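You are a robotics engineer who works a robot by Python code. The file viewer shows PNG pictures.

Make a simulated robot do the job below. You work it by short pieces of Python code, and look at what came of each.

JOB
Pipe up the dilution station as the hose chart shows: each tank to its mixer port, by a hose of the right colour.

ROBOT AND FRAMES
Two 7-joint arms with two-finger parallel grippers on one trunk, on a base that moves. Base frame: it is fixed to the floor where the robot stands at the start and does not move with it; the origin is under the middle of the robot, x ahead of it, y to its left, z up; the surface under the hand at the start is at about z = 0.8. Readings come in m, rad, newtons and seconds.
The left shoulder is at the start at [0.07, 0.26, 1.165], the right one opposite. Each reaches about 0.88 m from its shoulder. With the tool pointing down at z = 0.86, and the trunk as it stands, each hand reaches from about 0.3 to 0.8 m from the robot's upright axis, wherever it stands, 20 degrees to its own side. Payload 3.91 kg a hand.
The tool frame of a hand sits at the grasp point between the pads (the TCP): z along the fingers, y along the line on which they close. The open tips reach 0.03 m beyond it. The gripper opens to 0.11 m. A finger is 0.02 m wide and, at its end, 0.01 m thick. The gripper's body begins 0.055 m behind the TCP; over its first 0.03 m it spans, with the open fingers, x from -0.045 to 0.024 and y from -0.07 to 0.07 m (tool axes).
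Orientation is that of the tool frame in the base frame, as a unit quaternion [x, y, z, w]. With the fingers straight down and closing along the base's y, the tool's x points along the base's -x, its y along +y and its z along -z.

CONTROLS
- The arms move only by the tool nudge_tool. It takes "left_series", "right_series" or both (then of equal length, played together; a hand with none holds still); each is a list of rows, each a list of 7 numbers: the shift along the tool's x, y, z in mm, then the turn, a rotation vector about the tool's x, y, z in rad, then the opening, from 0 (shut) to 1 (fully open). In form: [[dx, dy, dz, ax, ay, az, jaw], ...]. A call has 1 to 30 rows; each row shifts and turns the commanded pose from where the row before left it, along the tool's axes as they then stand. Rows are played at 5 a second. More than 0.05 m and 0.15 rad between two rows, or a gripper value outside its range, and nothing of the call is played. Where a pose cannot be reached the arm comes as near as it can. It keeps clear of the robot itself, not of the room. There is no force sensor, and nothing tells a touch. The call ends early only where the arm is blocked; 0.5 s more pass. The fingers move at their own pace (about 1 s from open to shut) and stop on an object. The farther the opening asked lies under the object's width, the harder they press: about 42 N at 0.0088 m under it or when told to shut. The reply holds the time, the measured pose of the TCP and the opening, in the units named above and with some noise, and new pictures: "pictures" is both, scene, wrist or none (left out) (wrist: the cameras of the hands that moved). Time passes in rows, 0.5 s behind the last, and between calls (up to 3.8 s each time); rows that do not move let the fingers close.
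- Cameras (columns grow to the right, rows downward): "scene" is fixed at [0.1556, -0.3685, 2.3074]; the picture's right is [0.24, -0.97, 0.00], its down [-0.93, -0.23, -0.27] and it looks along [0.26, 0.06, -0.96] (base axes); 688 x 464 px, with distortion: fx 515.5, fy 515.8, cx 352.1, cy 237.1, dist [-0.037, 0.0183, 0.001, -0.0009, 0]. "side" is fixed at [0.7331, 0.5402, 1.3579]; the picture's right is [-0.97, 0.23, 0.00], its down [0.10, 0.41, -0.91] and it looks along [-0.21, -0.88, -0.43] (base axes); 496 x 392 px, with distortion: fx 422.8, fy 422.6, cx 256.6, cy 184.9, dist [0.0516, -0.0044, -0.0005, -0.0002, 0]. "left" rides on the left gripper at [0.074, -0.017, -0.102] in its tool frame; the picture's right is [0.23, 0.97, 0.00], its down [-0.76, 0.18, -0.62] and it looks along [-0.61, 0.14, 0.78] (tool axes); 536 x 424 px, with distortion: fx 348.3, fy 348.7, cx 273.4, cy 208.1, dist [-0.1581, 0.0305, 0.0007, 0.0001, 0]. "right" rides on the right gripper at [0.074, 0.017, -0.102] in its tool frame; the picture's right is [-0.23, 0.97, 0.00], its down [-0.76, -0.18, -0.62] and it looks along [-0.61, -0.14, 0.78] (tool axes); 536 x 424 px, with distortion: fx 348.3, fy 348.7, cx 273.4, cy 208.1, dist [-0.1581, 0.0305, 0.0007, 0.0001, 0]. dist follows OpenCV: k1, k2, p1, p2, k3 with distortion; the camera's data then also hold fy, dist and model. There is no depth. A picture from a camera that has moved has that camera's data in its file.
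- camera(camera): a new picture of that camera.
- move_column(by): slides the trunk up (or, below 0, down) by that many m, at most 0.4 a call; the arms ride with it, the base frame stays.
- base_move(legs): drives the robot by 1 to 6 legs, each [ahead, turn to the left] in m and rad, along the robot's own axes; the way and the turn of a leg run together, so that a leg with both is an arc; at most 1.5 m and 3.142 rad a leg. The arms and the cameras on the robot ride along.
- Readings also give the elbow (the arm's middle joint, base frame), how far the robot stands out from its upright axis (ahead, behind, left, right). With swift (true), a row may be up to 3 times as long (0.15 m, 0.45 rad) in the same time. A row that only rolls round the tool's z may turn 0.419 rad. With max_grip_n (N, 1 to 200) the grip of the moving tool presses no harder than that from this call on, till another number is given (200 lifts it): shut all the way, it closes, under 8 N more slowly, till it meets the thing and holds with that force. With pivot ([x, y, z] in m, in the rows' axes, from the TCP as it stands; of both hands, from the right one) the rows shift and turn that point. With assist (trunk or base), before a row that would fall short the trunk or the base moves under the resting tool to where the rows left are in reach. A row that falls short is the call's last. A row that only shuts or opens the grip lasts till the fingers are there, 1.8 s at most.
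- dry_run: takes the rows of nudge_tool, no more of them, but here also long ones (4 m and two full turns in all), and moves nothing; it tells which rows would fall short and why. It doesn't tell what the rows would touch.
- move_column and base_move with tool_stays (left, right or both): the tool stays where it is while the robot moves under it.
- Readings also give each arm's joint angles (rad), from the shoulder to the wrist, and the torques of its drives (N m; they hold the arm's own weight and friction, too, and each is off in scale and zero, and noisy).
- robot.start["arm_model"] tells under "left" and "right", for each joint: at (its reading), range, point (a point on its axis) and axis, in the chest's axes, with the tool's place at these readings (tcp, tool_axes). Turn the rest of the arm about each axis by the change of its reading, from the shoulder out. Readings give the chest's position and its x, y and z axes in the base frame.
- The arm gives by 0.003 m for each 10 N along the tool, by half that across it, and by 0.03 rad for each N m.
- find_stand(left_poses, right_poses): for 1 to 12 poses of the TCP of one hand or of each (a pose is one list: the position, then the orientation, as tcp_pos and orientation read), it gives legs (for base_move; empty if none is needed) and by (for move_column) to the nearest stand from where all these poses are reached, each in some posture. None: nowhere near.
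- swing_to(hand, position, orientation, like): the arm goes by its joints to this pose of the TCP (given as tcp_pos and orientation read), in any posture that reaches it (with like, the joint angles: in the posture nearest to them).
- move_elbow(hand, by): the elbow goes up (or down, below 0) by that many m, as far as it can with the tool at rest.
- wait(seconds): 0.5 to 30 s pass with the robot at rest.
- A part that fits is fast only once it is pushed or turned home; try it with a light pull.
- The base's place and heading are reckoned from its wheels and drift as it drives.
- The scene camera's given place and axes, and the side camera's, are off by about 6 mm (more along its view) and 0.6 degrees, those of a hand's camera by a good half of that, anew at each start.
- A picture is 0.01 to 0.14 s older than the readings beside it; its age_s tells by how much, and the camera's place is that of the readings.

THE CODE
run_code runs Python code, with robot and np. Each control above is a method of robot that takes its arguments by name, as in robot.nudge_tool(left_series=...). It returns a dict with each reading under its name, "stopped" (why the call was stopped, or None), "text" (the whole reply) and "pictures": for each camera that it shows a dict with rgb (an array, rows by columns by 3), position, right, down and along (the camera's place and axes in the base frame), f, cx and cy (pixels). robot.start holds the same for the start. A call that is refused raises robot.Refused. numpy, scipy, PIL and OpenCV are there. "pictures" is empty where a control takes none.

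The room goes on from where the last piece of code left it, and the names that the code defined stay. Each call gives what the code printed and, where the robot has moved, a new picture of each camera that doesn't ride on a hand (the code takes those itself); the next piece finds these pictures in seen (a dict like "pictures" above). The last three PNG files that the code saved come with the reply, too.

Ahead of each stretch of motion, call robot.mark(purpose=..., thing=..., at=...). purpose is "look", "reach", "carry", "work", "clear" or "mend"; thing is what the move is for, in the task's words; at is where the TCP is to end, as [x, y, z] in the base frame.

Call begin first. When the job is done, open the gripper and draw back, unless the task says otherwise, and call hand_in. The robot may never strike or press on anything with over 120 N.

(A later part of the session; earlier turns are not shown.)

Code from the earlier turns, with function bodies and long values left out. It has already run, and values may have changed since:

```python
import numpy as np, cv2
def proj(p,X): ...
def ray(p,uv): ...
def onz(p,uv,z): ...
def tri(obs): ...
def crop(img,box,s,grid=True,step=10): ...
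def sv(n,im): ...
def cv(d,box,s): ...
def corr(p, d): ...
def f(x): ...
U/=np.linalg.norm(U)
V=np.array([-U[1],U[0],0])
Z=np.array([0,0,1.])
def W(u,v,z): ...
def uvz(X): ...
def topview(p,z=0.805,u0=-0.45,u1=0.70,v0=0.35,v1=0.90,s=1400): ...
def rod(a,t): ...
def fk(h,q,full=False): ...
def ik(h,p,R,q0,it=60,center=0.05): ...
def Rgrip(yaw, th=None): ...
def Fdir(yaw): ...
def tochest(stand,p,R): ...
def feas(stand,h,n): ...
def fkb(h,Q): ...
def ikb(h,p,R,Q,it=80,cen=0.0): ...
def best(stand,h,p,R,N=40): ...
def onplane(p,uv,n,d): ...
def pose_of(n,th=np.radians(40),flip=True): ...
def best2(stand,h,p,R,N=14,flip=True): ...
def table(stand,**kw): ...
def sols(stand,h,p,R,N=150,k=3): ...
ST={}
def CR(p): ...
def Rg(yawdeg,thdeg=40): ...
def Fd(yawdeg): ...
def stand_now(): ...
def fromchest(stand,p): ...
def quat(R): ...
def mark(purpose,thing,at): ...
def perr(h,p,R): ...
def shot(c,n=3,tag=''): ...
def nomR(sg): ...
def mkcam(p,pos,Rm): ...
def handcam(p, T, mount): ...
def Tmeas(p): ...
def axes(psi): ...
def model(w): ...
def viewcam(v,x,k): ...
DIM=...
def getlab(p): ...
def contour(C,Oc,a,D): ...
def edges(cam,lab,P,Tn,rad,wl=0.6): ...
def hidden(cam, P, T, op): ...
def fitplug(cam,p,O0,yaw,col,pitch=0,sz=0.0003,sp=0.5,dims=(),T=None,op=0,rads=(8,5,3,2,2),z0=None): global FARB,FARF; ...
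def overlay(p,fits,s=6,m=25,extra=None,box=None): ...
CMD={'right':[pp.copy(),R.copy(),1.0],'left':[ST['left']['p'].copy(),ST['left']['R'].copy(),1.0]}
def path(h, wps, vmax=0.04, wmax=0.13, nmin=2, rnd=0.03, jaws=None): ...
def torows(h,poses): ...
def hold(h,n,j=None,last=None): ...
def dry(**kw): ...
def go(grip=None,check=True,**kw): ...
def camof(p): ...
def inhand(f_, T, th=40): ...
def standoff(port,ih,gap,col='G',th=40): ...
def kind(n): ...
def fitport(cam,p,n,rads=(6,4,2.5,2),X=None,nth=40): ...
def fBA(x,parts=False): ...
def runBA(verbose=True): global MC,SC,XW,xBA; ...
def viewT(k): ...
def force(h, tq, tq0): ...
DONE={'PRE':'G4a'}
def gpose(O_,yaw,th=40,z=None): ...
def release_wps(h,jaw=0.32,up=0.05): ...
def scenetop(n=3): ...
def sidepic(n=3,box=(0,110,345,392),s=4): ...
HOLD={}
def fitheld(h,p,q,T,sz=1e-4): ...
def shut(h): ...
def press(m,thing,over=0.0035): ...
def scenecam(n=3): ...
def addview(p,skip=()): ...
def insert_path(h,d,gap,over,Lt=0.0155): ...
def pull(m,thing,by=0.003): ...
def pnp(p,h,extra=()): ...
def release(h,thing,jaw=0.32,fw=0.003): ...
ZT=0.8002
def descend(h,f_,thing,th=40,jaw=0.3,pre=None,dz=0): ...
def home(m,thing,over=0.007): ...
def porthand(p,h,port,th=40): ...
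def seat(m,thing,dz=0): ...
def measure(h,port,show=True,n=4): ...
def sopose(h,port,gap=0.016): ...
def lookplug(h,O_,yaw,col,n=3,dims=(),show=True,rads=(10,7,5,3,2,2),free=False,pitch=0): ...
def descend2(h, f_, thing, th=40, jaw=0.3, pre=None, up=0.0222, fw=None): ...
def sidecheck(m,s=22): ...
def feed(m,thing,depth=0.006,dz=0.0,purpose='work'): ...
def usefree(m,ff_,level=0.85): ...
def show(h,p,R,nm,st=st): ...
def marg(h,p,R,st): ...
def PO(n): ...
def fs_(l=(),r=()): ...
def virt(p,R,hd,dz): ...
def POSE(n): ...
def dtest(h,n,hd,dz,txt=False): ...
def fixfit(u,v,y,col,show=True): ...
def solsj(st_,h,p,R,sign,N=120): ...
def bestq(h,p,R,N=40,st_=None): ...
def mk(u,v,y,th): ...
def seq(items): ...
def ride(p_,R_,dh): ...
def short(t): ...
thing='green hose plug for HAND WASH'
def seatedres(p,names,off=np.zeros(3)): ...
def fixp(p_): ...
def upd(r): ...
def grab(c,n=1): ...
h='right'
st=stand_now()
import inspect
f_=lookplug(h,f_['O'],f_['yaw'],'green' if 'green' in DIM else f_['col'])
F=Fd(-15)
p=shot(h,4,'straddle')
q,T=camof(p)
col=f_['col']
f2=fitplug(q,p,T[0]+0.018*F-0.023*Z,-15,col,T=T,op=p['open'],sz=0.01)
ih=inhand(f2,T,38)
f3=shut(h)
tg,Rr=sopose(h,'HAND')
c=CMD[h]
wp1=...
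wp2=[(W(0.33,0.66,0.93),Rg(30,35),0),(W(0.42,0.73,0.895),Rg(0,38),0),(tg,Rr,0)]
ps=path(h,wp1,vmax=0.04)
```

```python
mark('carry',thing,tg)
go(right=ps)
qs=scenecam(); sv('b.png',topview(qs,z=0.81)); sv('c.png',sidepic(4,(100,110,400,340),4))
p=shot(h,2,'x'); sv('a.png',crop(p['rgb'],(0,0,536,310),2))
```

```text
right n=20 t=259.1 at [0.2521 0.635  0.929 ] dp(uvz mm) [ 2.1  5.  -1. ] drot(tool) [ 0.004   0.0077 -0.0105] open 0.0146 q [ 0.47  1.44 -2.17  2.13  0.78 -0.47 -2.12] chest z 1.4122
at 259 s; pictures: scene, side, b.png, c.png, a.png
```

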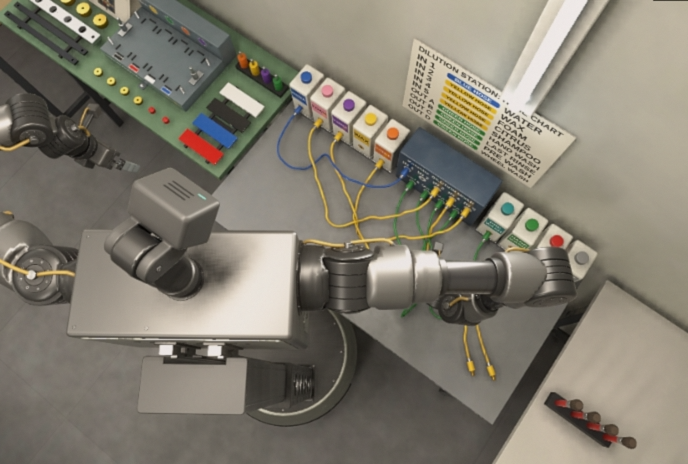

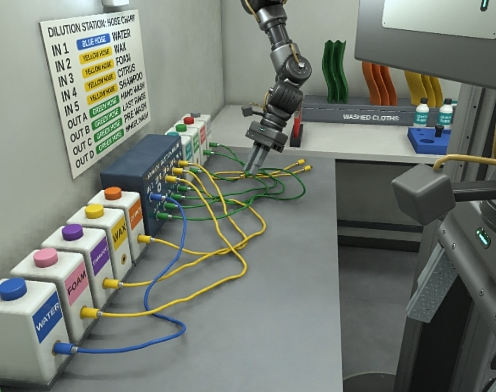

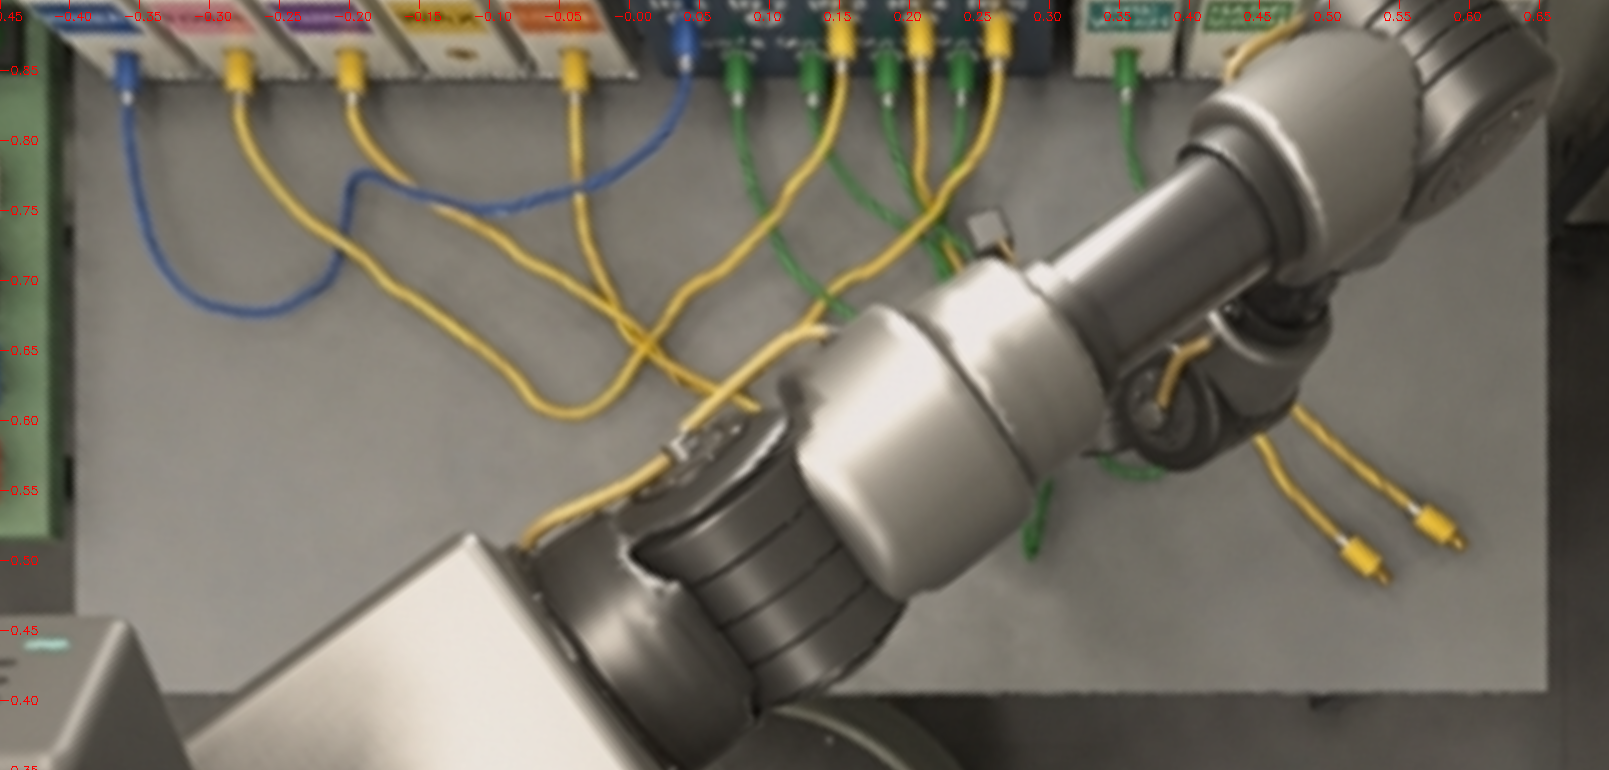

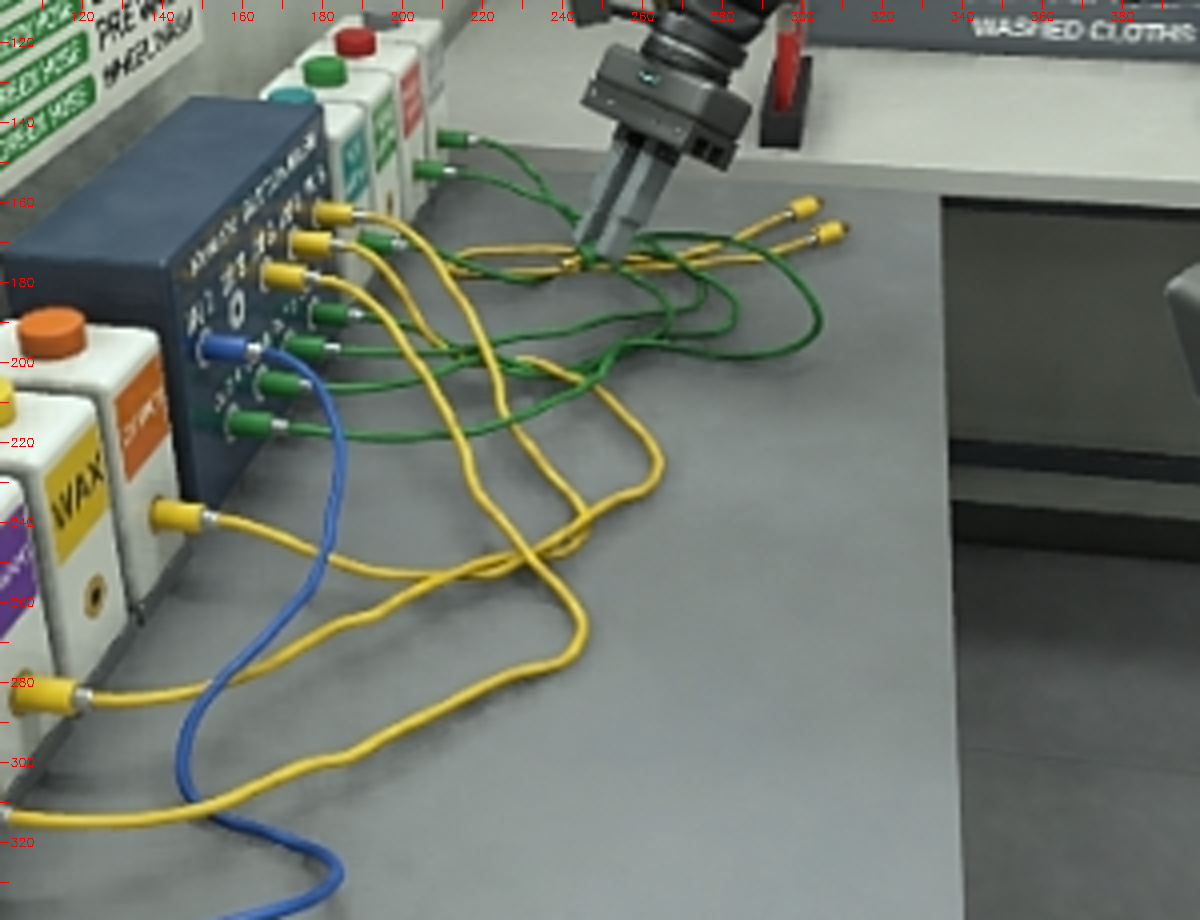

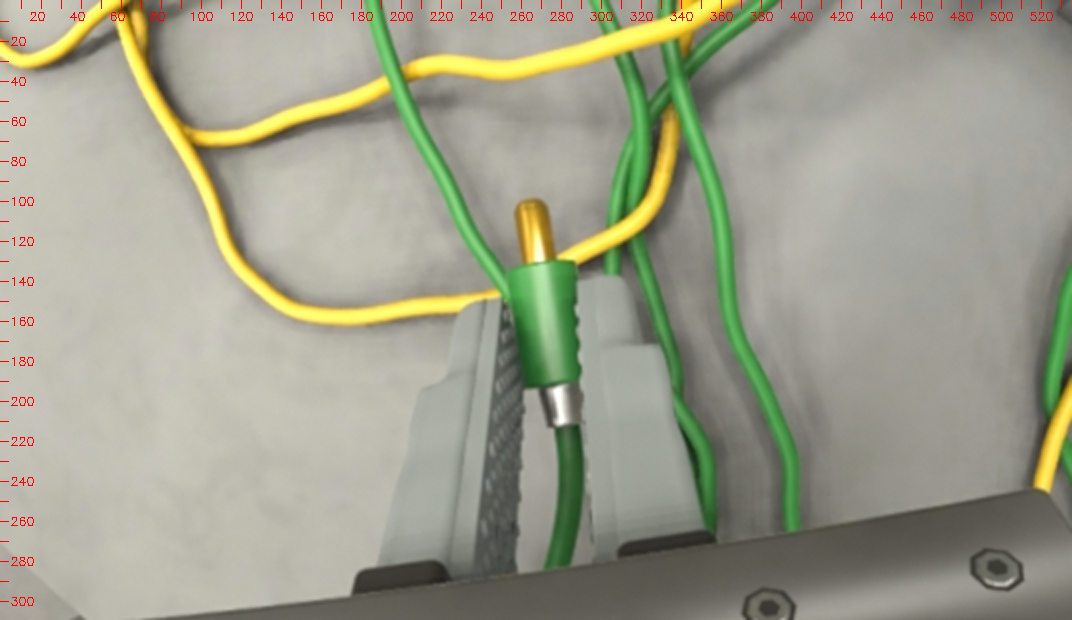

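```python
r=robot.camera(camera='right')
print([k for k in r.keys()])
for k in r:
    if 'elbow' in k: print(k,uvz(np.array(r[k])))
print(ST[h].keys(), uvz(ST[h]['p']))
ps=path(h,wp2,vmax=0.035); print(len(ps)); print(dry(right=ps))
```

```text
['stopped', 'text', 'taken', 'pictures']
dict_keys(['p', 'R', 'q', 'o']) [0.2521 0.635  0.929 ]
10
every row is in reach
at 259 s; pictures: scene, side
```

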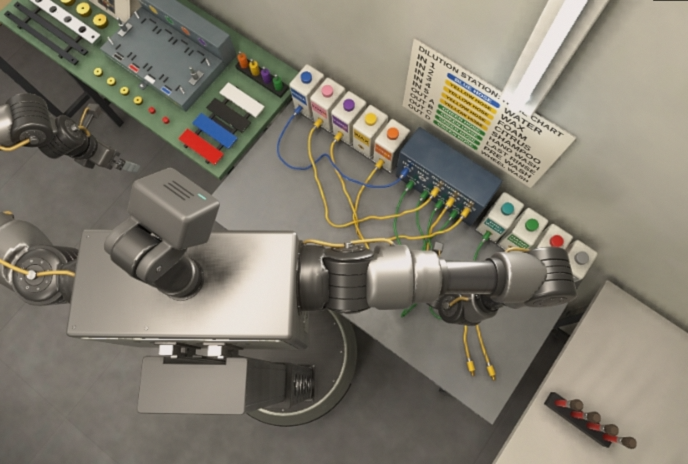

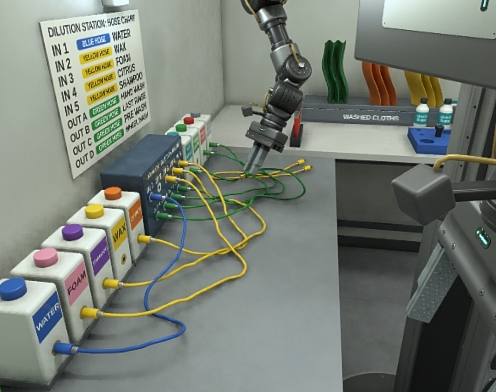

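```python
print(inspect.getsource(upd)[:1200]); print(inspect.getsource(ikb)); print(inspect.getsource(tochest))
print([k for k in st.keys()])
print(uvz(np.array(st['right elbow'])) if 'right elbow' in st else None)
```

```text
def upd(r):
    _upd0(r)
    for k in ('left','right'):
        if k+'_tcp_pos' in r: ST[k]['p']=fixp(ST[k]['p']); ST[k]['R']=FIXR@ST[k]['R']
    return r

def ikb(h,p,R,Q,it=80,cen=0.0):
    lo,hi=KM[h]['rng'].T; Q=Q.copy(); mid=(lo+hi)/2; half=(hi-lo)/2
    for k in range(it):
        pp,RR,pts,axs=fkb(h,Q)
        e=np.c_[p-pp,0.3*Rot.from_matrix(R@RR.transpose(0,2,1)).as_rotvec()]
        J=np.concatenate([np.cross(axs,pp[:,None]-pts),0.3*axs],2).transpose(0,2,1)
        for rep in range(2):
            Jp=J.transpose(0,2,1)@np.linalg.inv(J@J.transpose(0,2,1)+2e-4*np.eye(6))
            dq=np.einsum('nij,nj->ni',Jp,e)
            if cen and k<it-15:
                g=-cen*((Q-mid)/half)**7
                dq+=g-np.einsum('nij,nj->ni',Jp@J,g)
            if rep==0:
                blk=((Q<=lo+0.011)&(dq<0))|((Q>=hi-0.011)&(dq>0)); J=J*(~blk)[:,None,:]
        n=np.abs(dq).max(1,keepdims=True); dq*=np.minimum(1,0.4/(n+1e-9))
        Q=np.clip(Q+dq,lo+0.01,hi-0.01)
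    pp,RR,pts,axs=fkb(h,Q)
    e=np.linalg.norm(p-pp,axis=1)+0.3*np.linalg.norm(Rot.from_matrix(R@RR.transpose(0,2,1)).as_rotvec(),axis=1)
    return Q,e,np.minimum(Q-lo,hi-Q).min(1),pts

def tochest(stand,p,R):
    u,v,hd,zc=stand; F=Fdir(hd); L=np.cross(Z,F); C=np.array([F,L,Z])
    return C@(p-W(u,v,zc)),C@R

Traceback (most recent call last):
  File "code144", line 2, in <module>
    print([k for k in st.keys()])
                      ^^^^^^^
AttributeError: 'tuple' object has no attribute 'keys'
at 259 s; pictures: none, as the robot has not moved
```

```python
print(st)
def armpts(h,q,st_):
    u,v,hd,zc=st_; F=Fdir(hd); L=np.cross(Z,F); C=np.array([F,L,Z])
    pp,RR,pts,axs=fkb(h,np.array(q)[None])
    return np.array([uvz(W(u,v,zc)+x@C) for x in list(pts[0])+[pp[0]]])
print(armpts(h,ST[h]['q'],st))
pc,Rc=tochest(st,tg,Rr); Q,e,m_,pts=ikb(h,pc,Rc,np.array(ST[h]['q'])[None],cen=0.3); print(Q,e,m_); print(armpts(h,Q[0],st))
```

```text
(np.float64(0.0012443602584061152), np.float64(0.20680411400053747), np.float64(0.6165044174852463), np.float64(1.4142))
[[0.114  0.3722 1.4143]
 [0.1729 0.414  1.4143]
 [0.2608 0.4848 1.4007]
 [0.465  0.6446 1.3385]
 [0.3853 0.5483 1.1405]
 [0.3271 0.5638 1.0917]
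 [0.3061 0.5846 1.0452]
 [0.2548 0.6354 0.9312]]
[[-0.0435  1.4005 -1.4651  1.5484  0.5456 -0.482  -1.1593]] [0.] [0.9205]
[[0.114  0.3722 1.4143]
 [0.1729 0.414  1.4143]
 [0.2648 0.4781 1.3951]
 [0.4735 0.626  1.3198]
 [0.4625 0.6358 1.0861]
 [0.4296 0.6668 1.023 ]
 [0.4295 0.7006 0.9797]
 [0.4294 0.7838 0.8733]]
at 259 s; pictures: none, as the robot has not moved
```

```python
mark('carry',thing,tg)
go(right=ps)
m=measure(h,'HAND')
```

```text
right n=10 t=261.5 at [0.4316 0.7889 0.8735] dp(uvz mm) [2.2 5.1 0.2] drot(tool) [ 0.0089  0.0042 -0.0017] open 0.0146 q [ 0.4   1.39 -2.02  1.52  0.62 -0.49 -1.06] chest z 1.4122
pose corr [-0.7  0.1 -0.1] [0.  0.3 0. ] [('HAND', 1.0)] [ 0.   -0.   11.02]
held [ 18.3   0.1 -23.3] [-1.   0.2] rms 0.17 up: grasp -23.7 size-based -23.0 yaw -0.6
OFFSET du -1.4 dz 1.3 gap 10.7 T-cmd [ 1.5  5.8 -1.5]
at 262 s; pictures: scene, side, a.png
```

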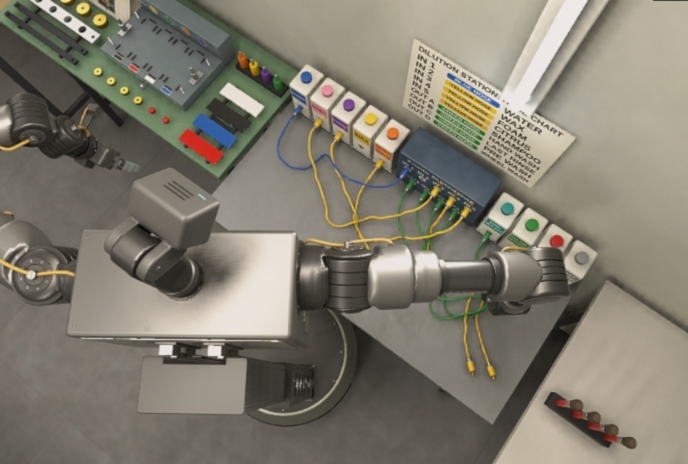

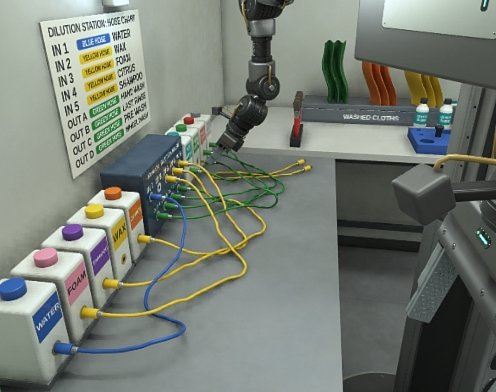

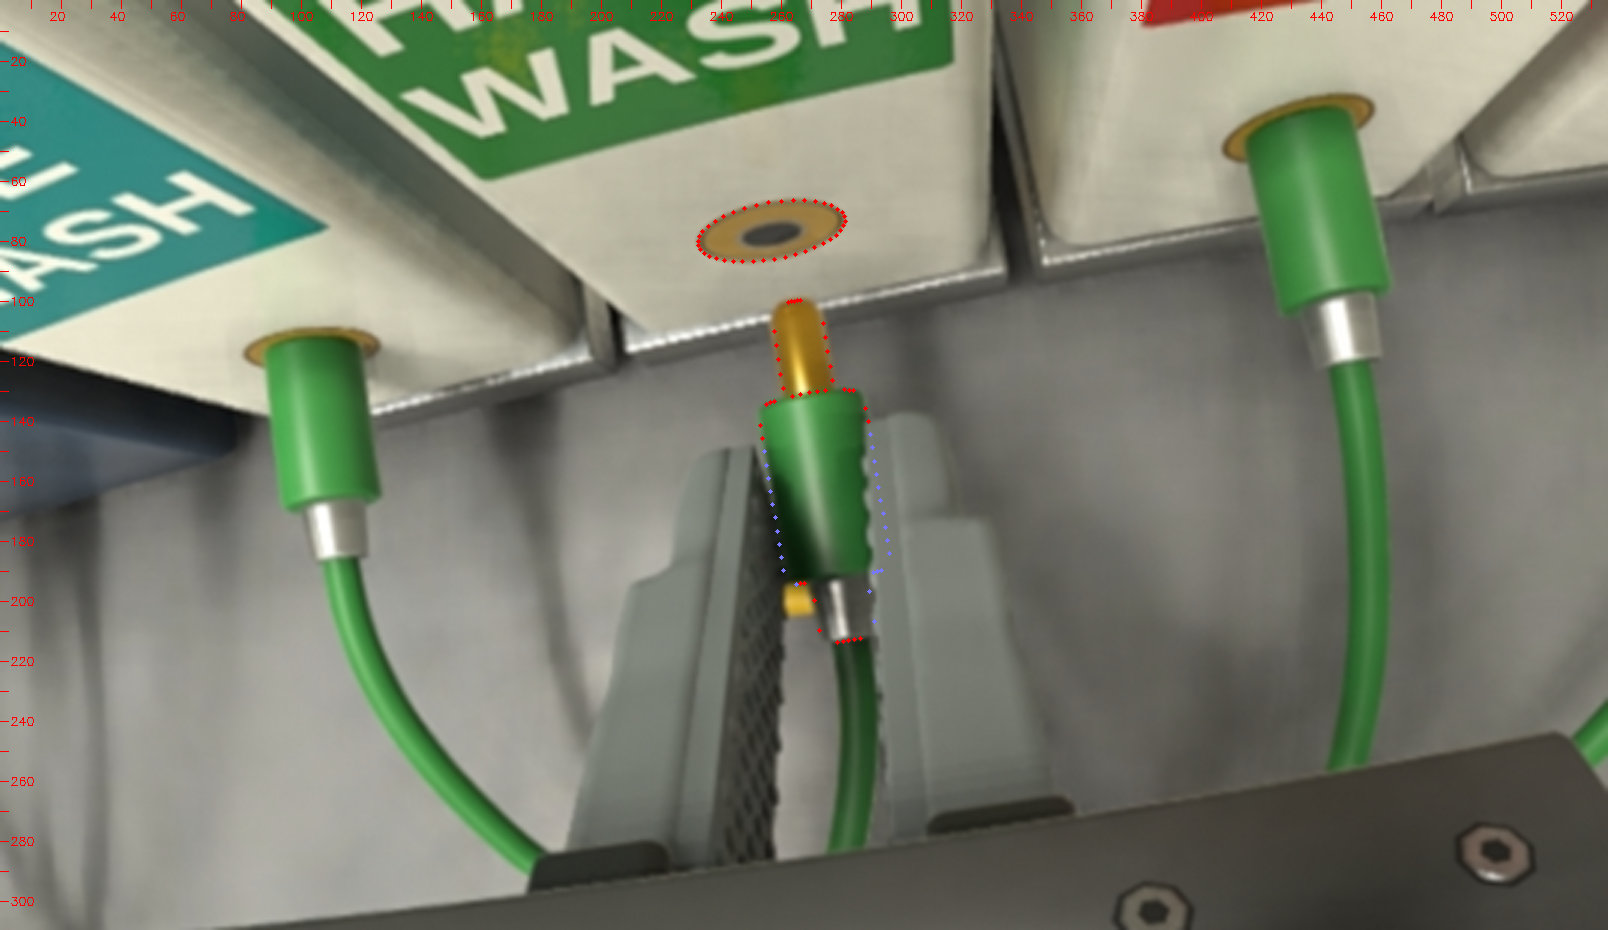

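```python
print({k:uvz(v) for k,v in XW.items()})
ang=np.linspace(0,2*np.pi,48,endpoint=False)
fs=[]
for nm in ['WHEEL','HAND','PRE']:
    P3=XW[nm]+0.011*(np.cos(ang)[:,None]*U+np.sin(ang)[:,None]*Z); px=proj(m['q'],P3); fs.append(dict(px=px,e=px,w=np.ones(len(px))))
sv('a.png',np.hstack([overlay(m['p'],[f],10,box=(int(f['px'][:,0].mean())-30,int(f['px'][:,1].mean())-22,int(f['px'][:,0].mean())+30,int(f['px'][:,1].mean())+22)) for f in fs]))
ff_=sidecheck(m)
```

```text
{'WATER': array([-0.3428,  0.8456,  0.8501]), 'FOAM': array([-0.2651,  0.8457,  0.8501]), 'SHAMPOO': array([-0.1872,  0.8459,  0.8501]), 'WAX': array([-0.1093,  0.846 ,  0.8501]), 'CITRUS': array([-0.0315,  0.8462,  0.8501]), 'IN1': array([0.0554, 0.8465, 0.9101]), 'IN2': array([0.1076, 0.8466, 0.9101]), 'IN3': array([0.1595, 0.8467, 0.9101]), 'IN4': array([0.2116, 0.8468, 0.9101]), 'IN5': array([0.2637, 0.8469, 0.9101]), 'OUTA': array([0.0815, 0.8466, 0.845 ]), 'OUTB': array([0.1336, 0.8467, 0.845 ]), 'OUTC': array([0.1856, 0.8468, 0.845 ]), 'OUTD': array([0.2377, 0.8469, 0.845 ]), 'PRE': array([0.3515, 0.8469, 0.8501]), 'HAND': array([0.4294, 0.847 , 0.8501]), 'WHEEL': array([0.5075, 0.8472, 0.8501]), 'LAST': array([0.5855, 0.8473, 0.8501]), 'B1': array([-0.0593,  0.5448,  0.8099]), 'B2': array([-0.0849,  0.5005,  0.8099]), 'G1a': array([-0.1112,  0.7685,  0.8092]), 'G1b': array([-0.0624,  0.7421,  0.8092]), 'G2a': array([0.2179, 0.7986, 0.8092]), 'G2b': array([0.2659, 0.7856, 0.8092]), 'G3a': array([0.405 , 0.5816, 0.8092]), 'G4a': array([0.3103, 0.6852, 0.8092]), 'G4b': array([0.3163, 0.6247, 0.8092]), 'Y1a': array([-0.2098,  0.7653,  0.8104]), 'Y1b': array([-0.1576,  0.762 ,  0.8104]), 'Y2a': array([0.0149, 0.7583, 0.8104]), 'Y2b': array([0.0673, 0.7581, 0.8104]), 'Y3a': array([0.1238, 0.7391, 0.8104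]), 'Y3b': array([0.1764, 0.7427, 0.8104]), 'Y4a': array([0.5398, 0.4968, 0.8104]), 'Y4b': array([0.5795, 0.5258, 0.8104]), 'G3b': array([0.4001, 0.5263, 0.8092])}
free (array([ 18.2443,  -0.0068, -23.0908]), np.float64(-0.9215076228885745), np.float64(0.6411415242936459)) rms 0.14 port-tip [-1.5 10.7  0.8]
at 262 s; pictures: a.png, c.png
```

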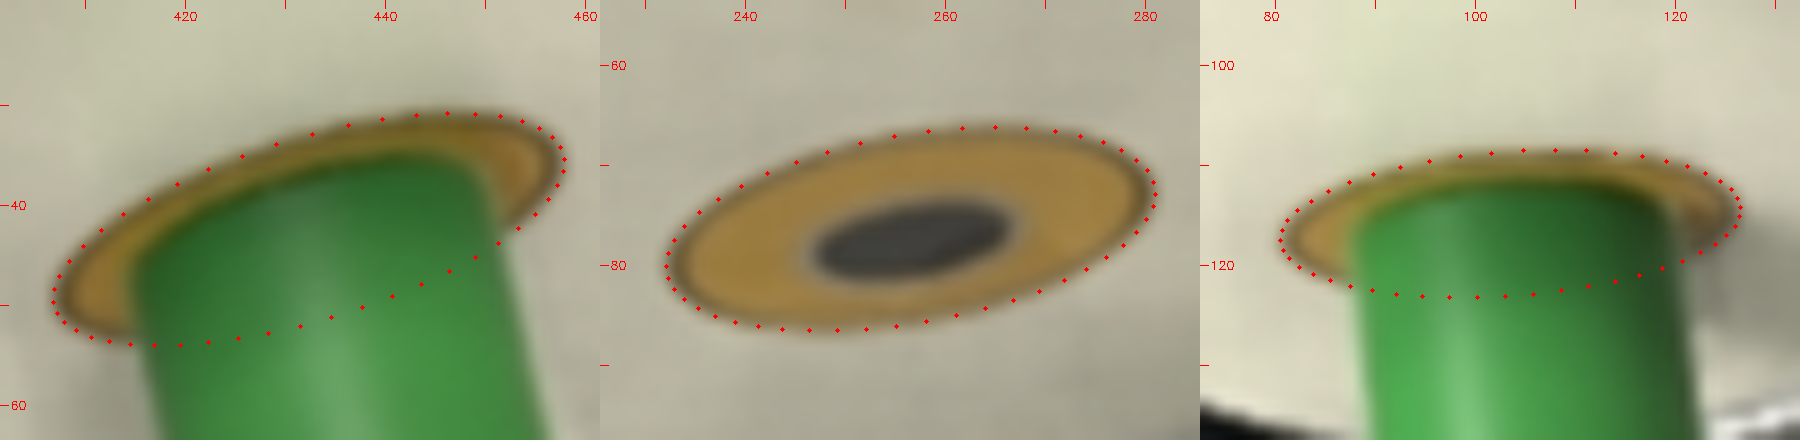

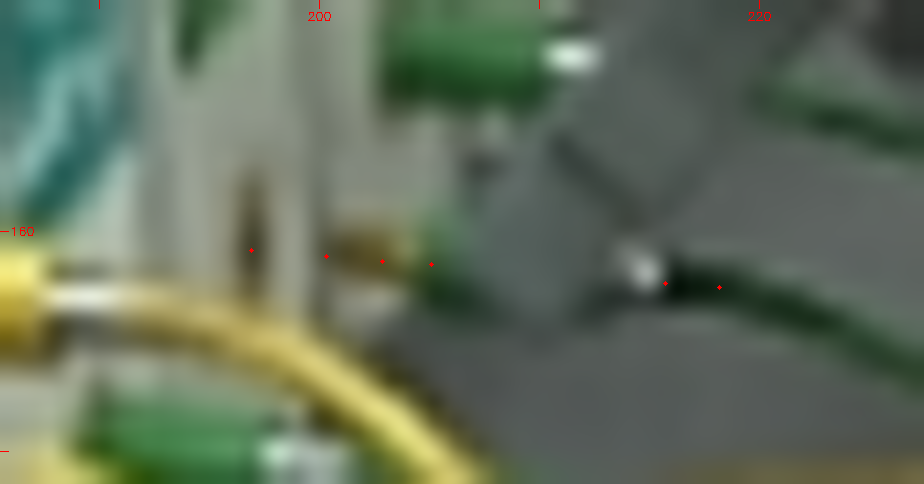

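```python
ok=seat(m,thing,dz=-0.0003); print(ok)
```

```text
right n=5 t=262.9 at [0.4302 0.8054 0.8738] dp(uvz mm) [ 2.2  4.  -0.5] drot(tool) [ 0.0105  0.0014 -0.0016] open 0.0146 q [ 0.43  1.4  -2.    1.49  0.56 -0.46 -1.04] chest z 1.4121
force [ 2.5  3.7 -1.5]
tip-port (u,v,z mm), if the plug has not slipped [ 0.1  5.1 -0.6] ['HAND']
right n=3 t=263.9 at [0.4297 0.8147 0.8737] dp(uvz mm) [ 1.7 -2.3 -0.6] drot(tool) [ 0.0067 -0.0107 -0.0037] open 0.0146 q [ 0.46  1.4  -1.98  1.47  0.5  -0.44 -1.02] chest z 1.4142
push force [ 6.4 11.4 -1.1]
seated: port in hand (array([ 29. ,  -3.7, -21.8]), ['HAND']) plug [ 18.3   0.1 -23.3]
right n=2 t=264.6 at [0.4299 0.8146 0.873 ] dp(uvz mm) [ 2.   8.1 -1.3] drot(tool) [ 0.0064  0.0045 -0.0005] open 0.0146 q [ 0.44  1.4  -1.98  1.47  0.54 -0.46 -1.03] chest z 1.4133
force change [-10.2 -13.1   1.9] tcp moved [ 0.3 -0.1 -0.7]
pulled: port in hand (array([ 29. ,  -3.5, -22.1]), ['HAND'])
True
at 265 s; pictures: scene, side, a.png
```

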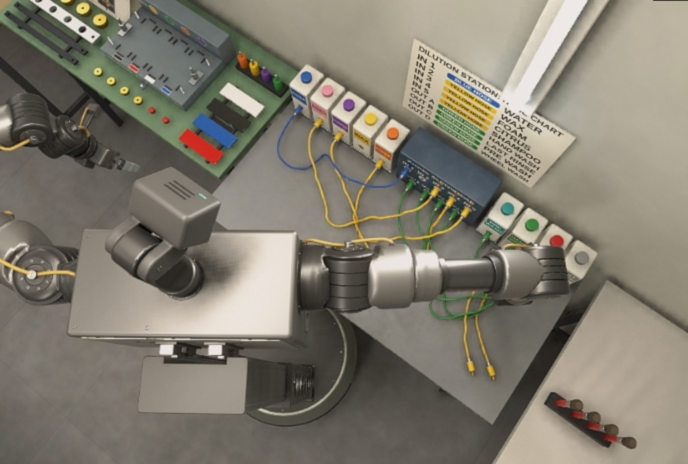

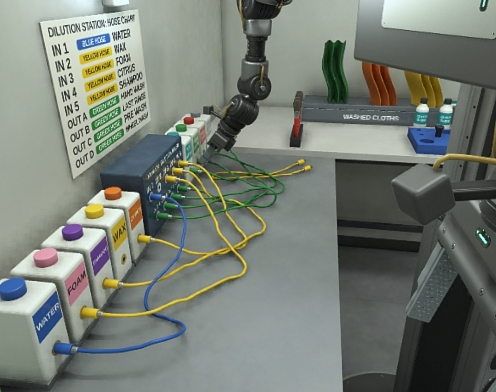

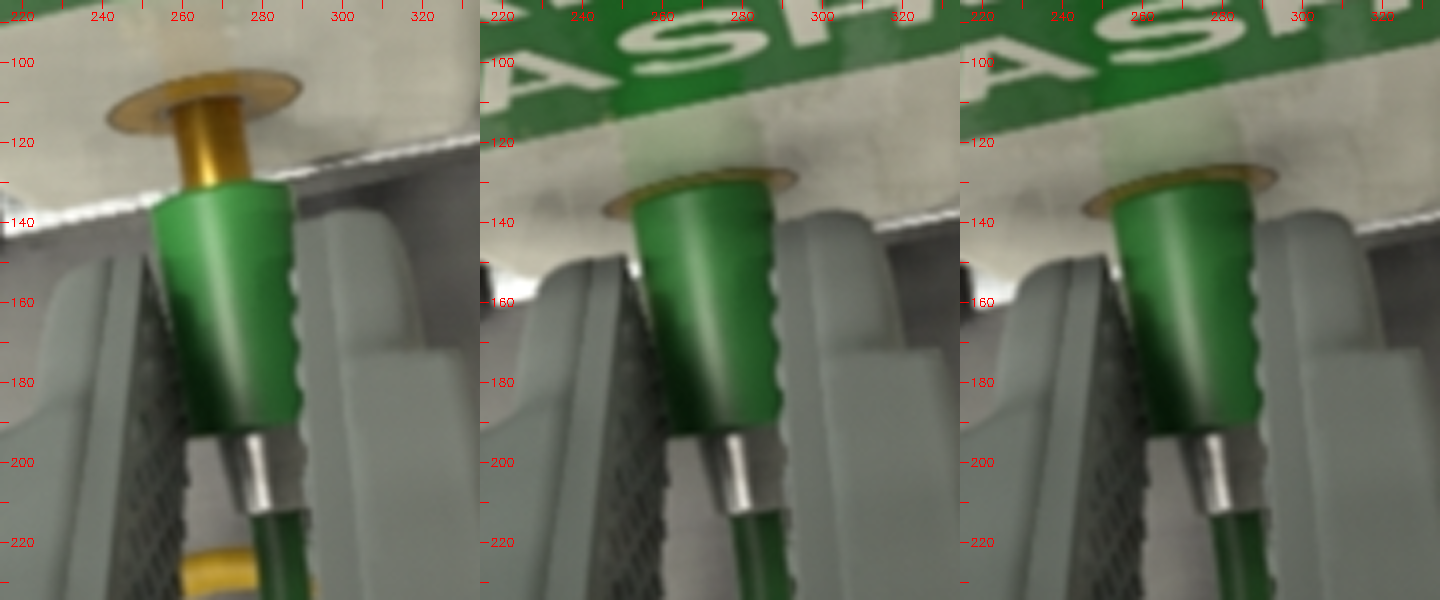

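```python
DONE['HAND']='G1a'
# re-sync my copy of the commanded pose (it had a small heading error)
CMD[h][0]=CMD[h][0]+0.0020*U+0.0050*V; CMD[h][1]=rod(Z,0.007)@CMD[h][1]
qs=scenecam()
fa_=fitplug(qs,qs,W(0.525,0.503,0.8086),-135,'yellow',rads=(3,2,2)); fb_=fitplug(qs,qs,W(0.578,0.525,0.8086),-128,'yellow',rads=(3,2,2))
for f in (fa_,fb_): print(uvz(f['O']),f['yaw'],f['rms'])
sv('b.png',topview(qs,z=0.806,u0=0.15,u1=0.70,v0=0.40,v1=0.90,s=2400)); sv('c.png',sidepic(6,(170,120,340,230),8))
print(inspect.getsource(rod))
```

```text
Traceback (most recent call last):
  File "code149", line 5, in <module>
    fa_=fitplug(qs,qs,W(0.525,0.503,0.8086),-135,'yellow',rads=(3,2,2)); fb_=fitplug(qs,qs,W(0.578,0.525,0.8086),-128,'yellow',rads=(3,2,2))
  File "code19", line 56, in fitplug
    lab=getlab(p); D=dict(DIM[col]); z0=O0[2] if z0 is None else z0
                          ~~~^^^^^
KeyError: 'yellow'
at 265 s; pictures: none, as the robot has not moved
```

```python
print(DIM)
YC=[k for k in DIM if k.lower().startswith('y')][0]
fa_=fitplug(qs,qs,W(0.525,0.503,0.8086),-135,YC,rads=(3,2,2)); fb_=fitplug(qs,qs,W(0.578,0.525,0.8086),-128,YC,rads=(3,2,2))
for f in (fa_,fb_): print(uvz(f['O']),f['yaw'],f['rms'])
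sv('b.png',topview(qs,z=0.806,u0=0.15,u1=0.70,v0=0.40,v1=0.90,s=2400)); sv('c.png',sidepic(6,(170,120,340,230),8))
```

```text
{'G': {'rs': np.float64(0.00782139319669768), 'Ls': np.float64(0.025545326072228078), 'rt': np.float64(0.0036571850991613795), 'Lt': np.float64(0.015615336846975513), 'rf': 0.004038, 'Lf': np.float64(0.009401552174931067)}, 'Y': {'rs': np.float64(0.00782139319669768), 'Ls': np.float64(0.025545326072228078), 'rt': np.float64(0.0036571850991613795), 'Lt': np.float64(0.015615336846975513), 'rf': 0.004038, 'Lf': np.float64(0.009401552174931067)}, 'B': {'rs': np.float64(0.00782139319669768), 'Ls': np.float64(0.025545326072228078), 'rt': np.float64(0.0036571850991613795), 'Lt': np.float64(0.015615336846975513), 'rf': 0.004038, 'Lf': np.float64(0.009401552174931067)}}
[0.5216 0.5031 0.8086] -130.77778059366773 0.1353040845299045
[0.5746 0.5261 0.8086] -127.03943645193218 0.11398575600684992
at 265 s; pictures: b.png, c.png
```

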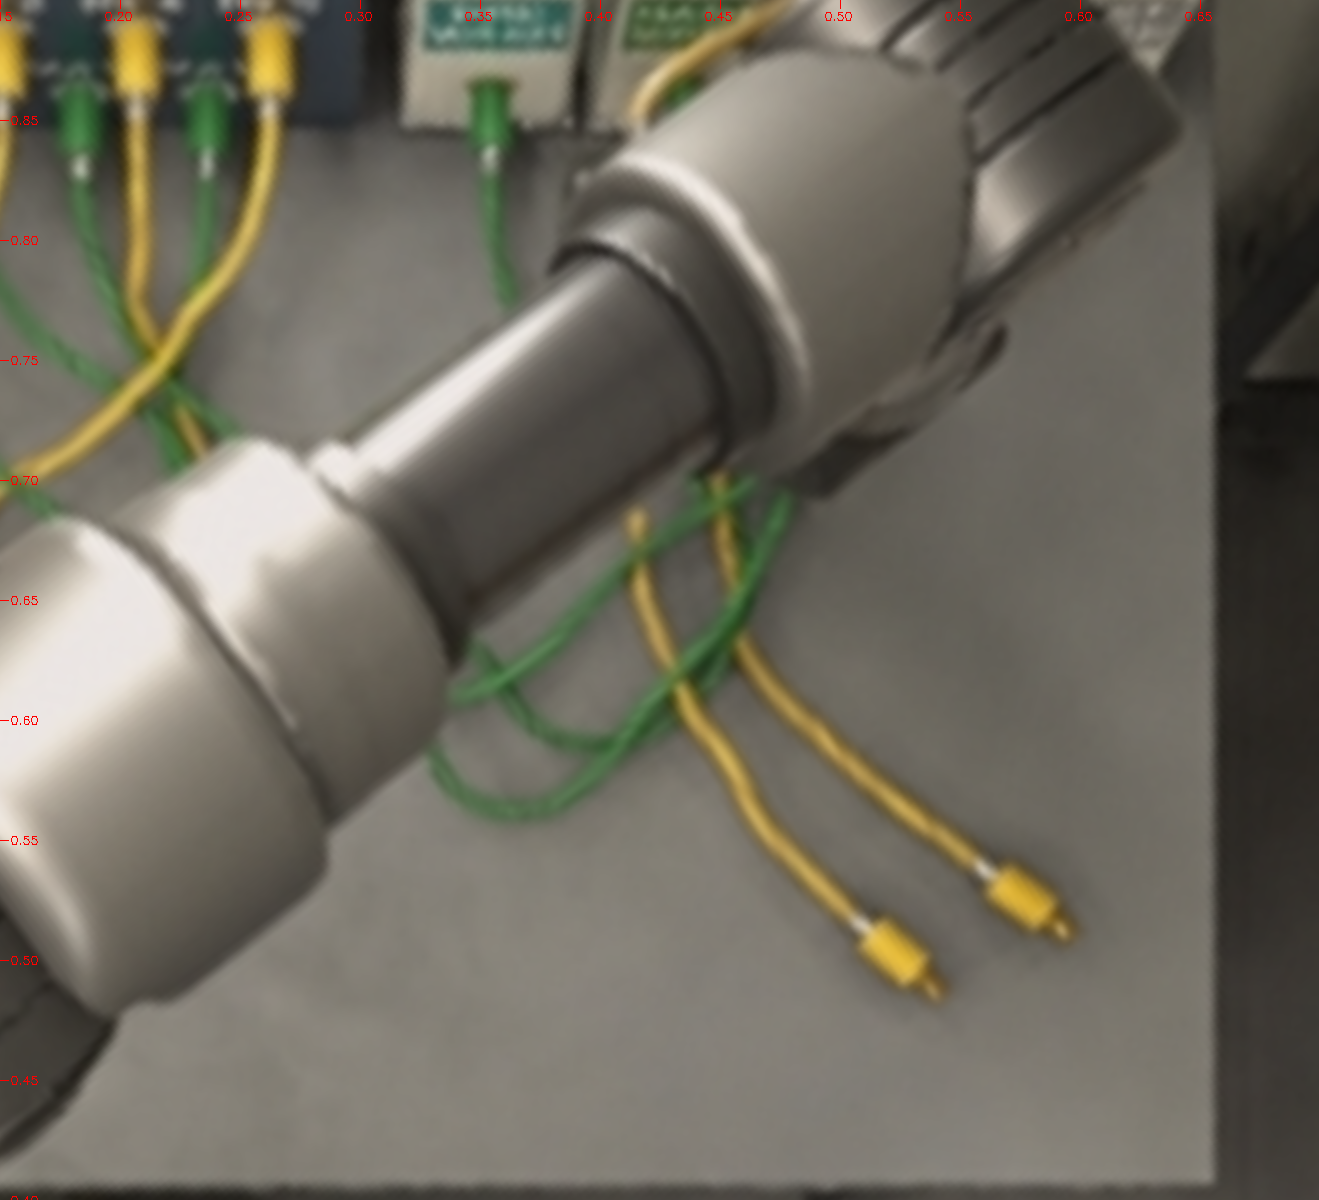

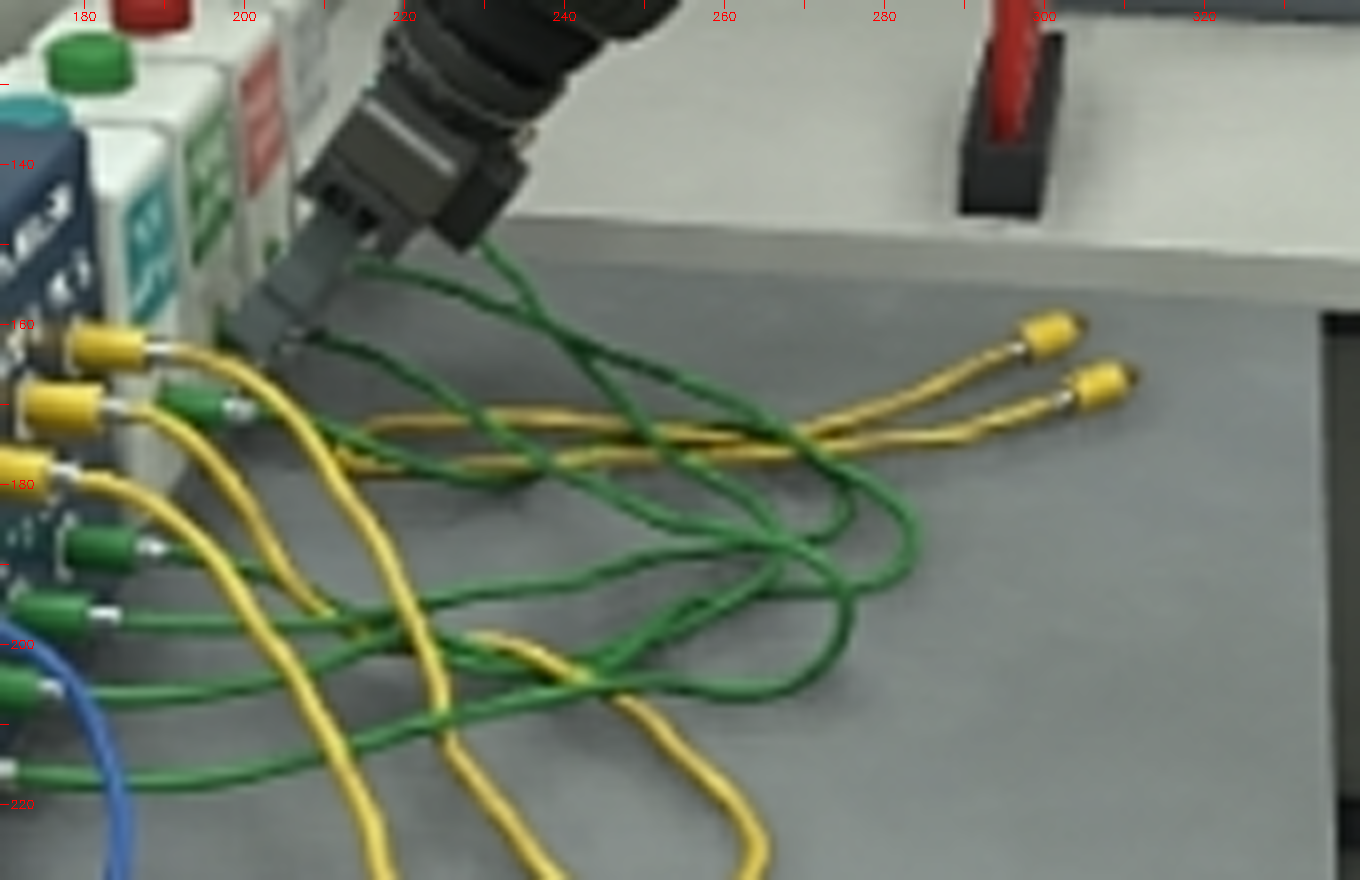

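```python
c=CMD[h]; p0=c[0]+0.003*V
for f,nm in ((fa_,'a'),(fb_,'b')):
    g,Rr=gpose(f['O'],f['yaw'])
    wps=[(p0,c[1],0.3),(p0+0.045*Z-0.035*V,c[1],0.3),(W(0.425,0.68,0.94),Rg(-60),0.3),(g+0.06*Z,Rr,0.3),(g,Rr,0.3)]
    ps=path(h,wps,vmax=0.04,wmax=0.14); print(nm,len(ps),short(dry(right=ps[:30])))
    print(bestq(h,g,Rr))
```

```text
a 21 ok
(array([ 0.1949,  1.2338, -1.635 ,  1.5052, -0.8677, -0.32  ,  1.6056]), 0.5983637031228206)
b 21 ok
(array([ 0.2421,  1.2517, -1.7711,  1.3741, -0.7503, -0.24  ,  1.4593]), 0.7158217012937739)
at 265 s; pictures: scene, side
```

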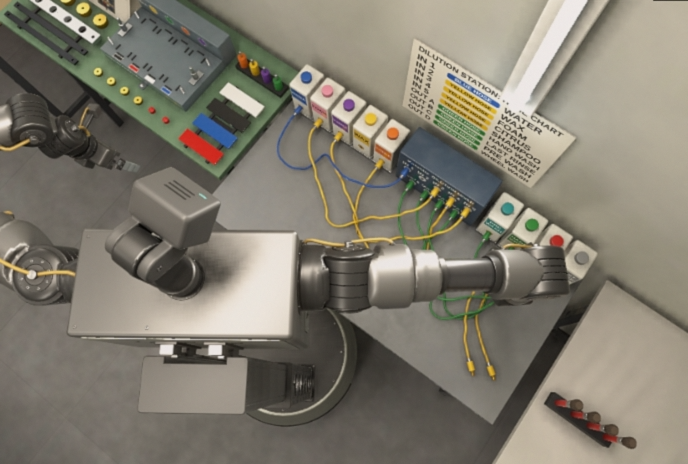

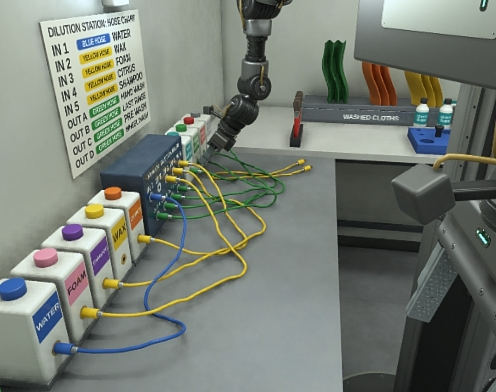

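```python
release(h,thing,jaw=0.3,fw=0.003)
c=CMD[h]
thing='last yellow hose, plug for WAX'
g,Rr=gpose(fa_['O'],fa_['yaw'])
mark('reach',thing,g)
go(right=path(h,[(c[0]+0.045*Z-0.035*V,c[1],0.3),(W(0.43,0.675,0.94),Rg(-62),0.3)],vmax=0.04,wmax=0.14))
p=shot(h,4,'tangle'); q,T=camof(p); ptang=p; qtang=q
sv('a.png',crop(p['rgb'],(0,0,536,320),3)); sv('b.png',topview(q,z=0.806,u0=0.25,u1=0.68,v0=0.45,v1=0.86,s=3000))
```

```text
right n=2 t=266.1 at [0.4294 0.8153 0.874 ] dp(uvz mm) [-0.5  0.7 -0.3] drot(tool) [0.0025 0.0063 0.0051] open 0.0333 q [ 0.44  1.4  -1.98  1.47  0.53 -0.45 -1.03] chest z 1.4126
right n=11 t=268.8 at [0.4309 0.6761 0.9389] dp(uvz mm) [ 0.9  1.1 -1.1] drot(tool) [ 0.0028 -0.0016  0.0039] open 0.0333 q [ 0.6   1.39 -1.76  2.   -1.13 -1.1   0.93] chest z 1.414
at 269 s; pictures: scene, side, a.png, b.png
```

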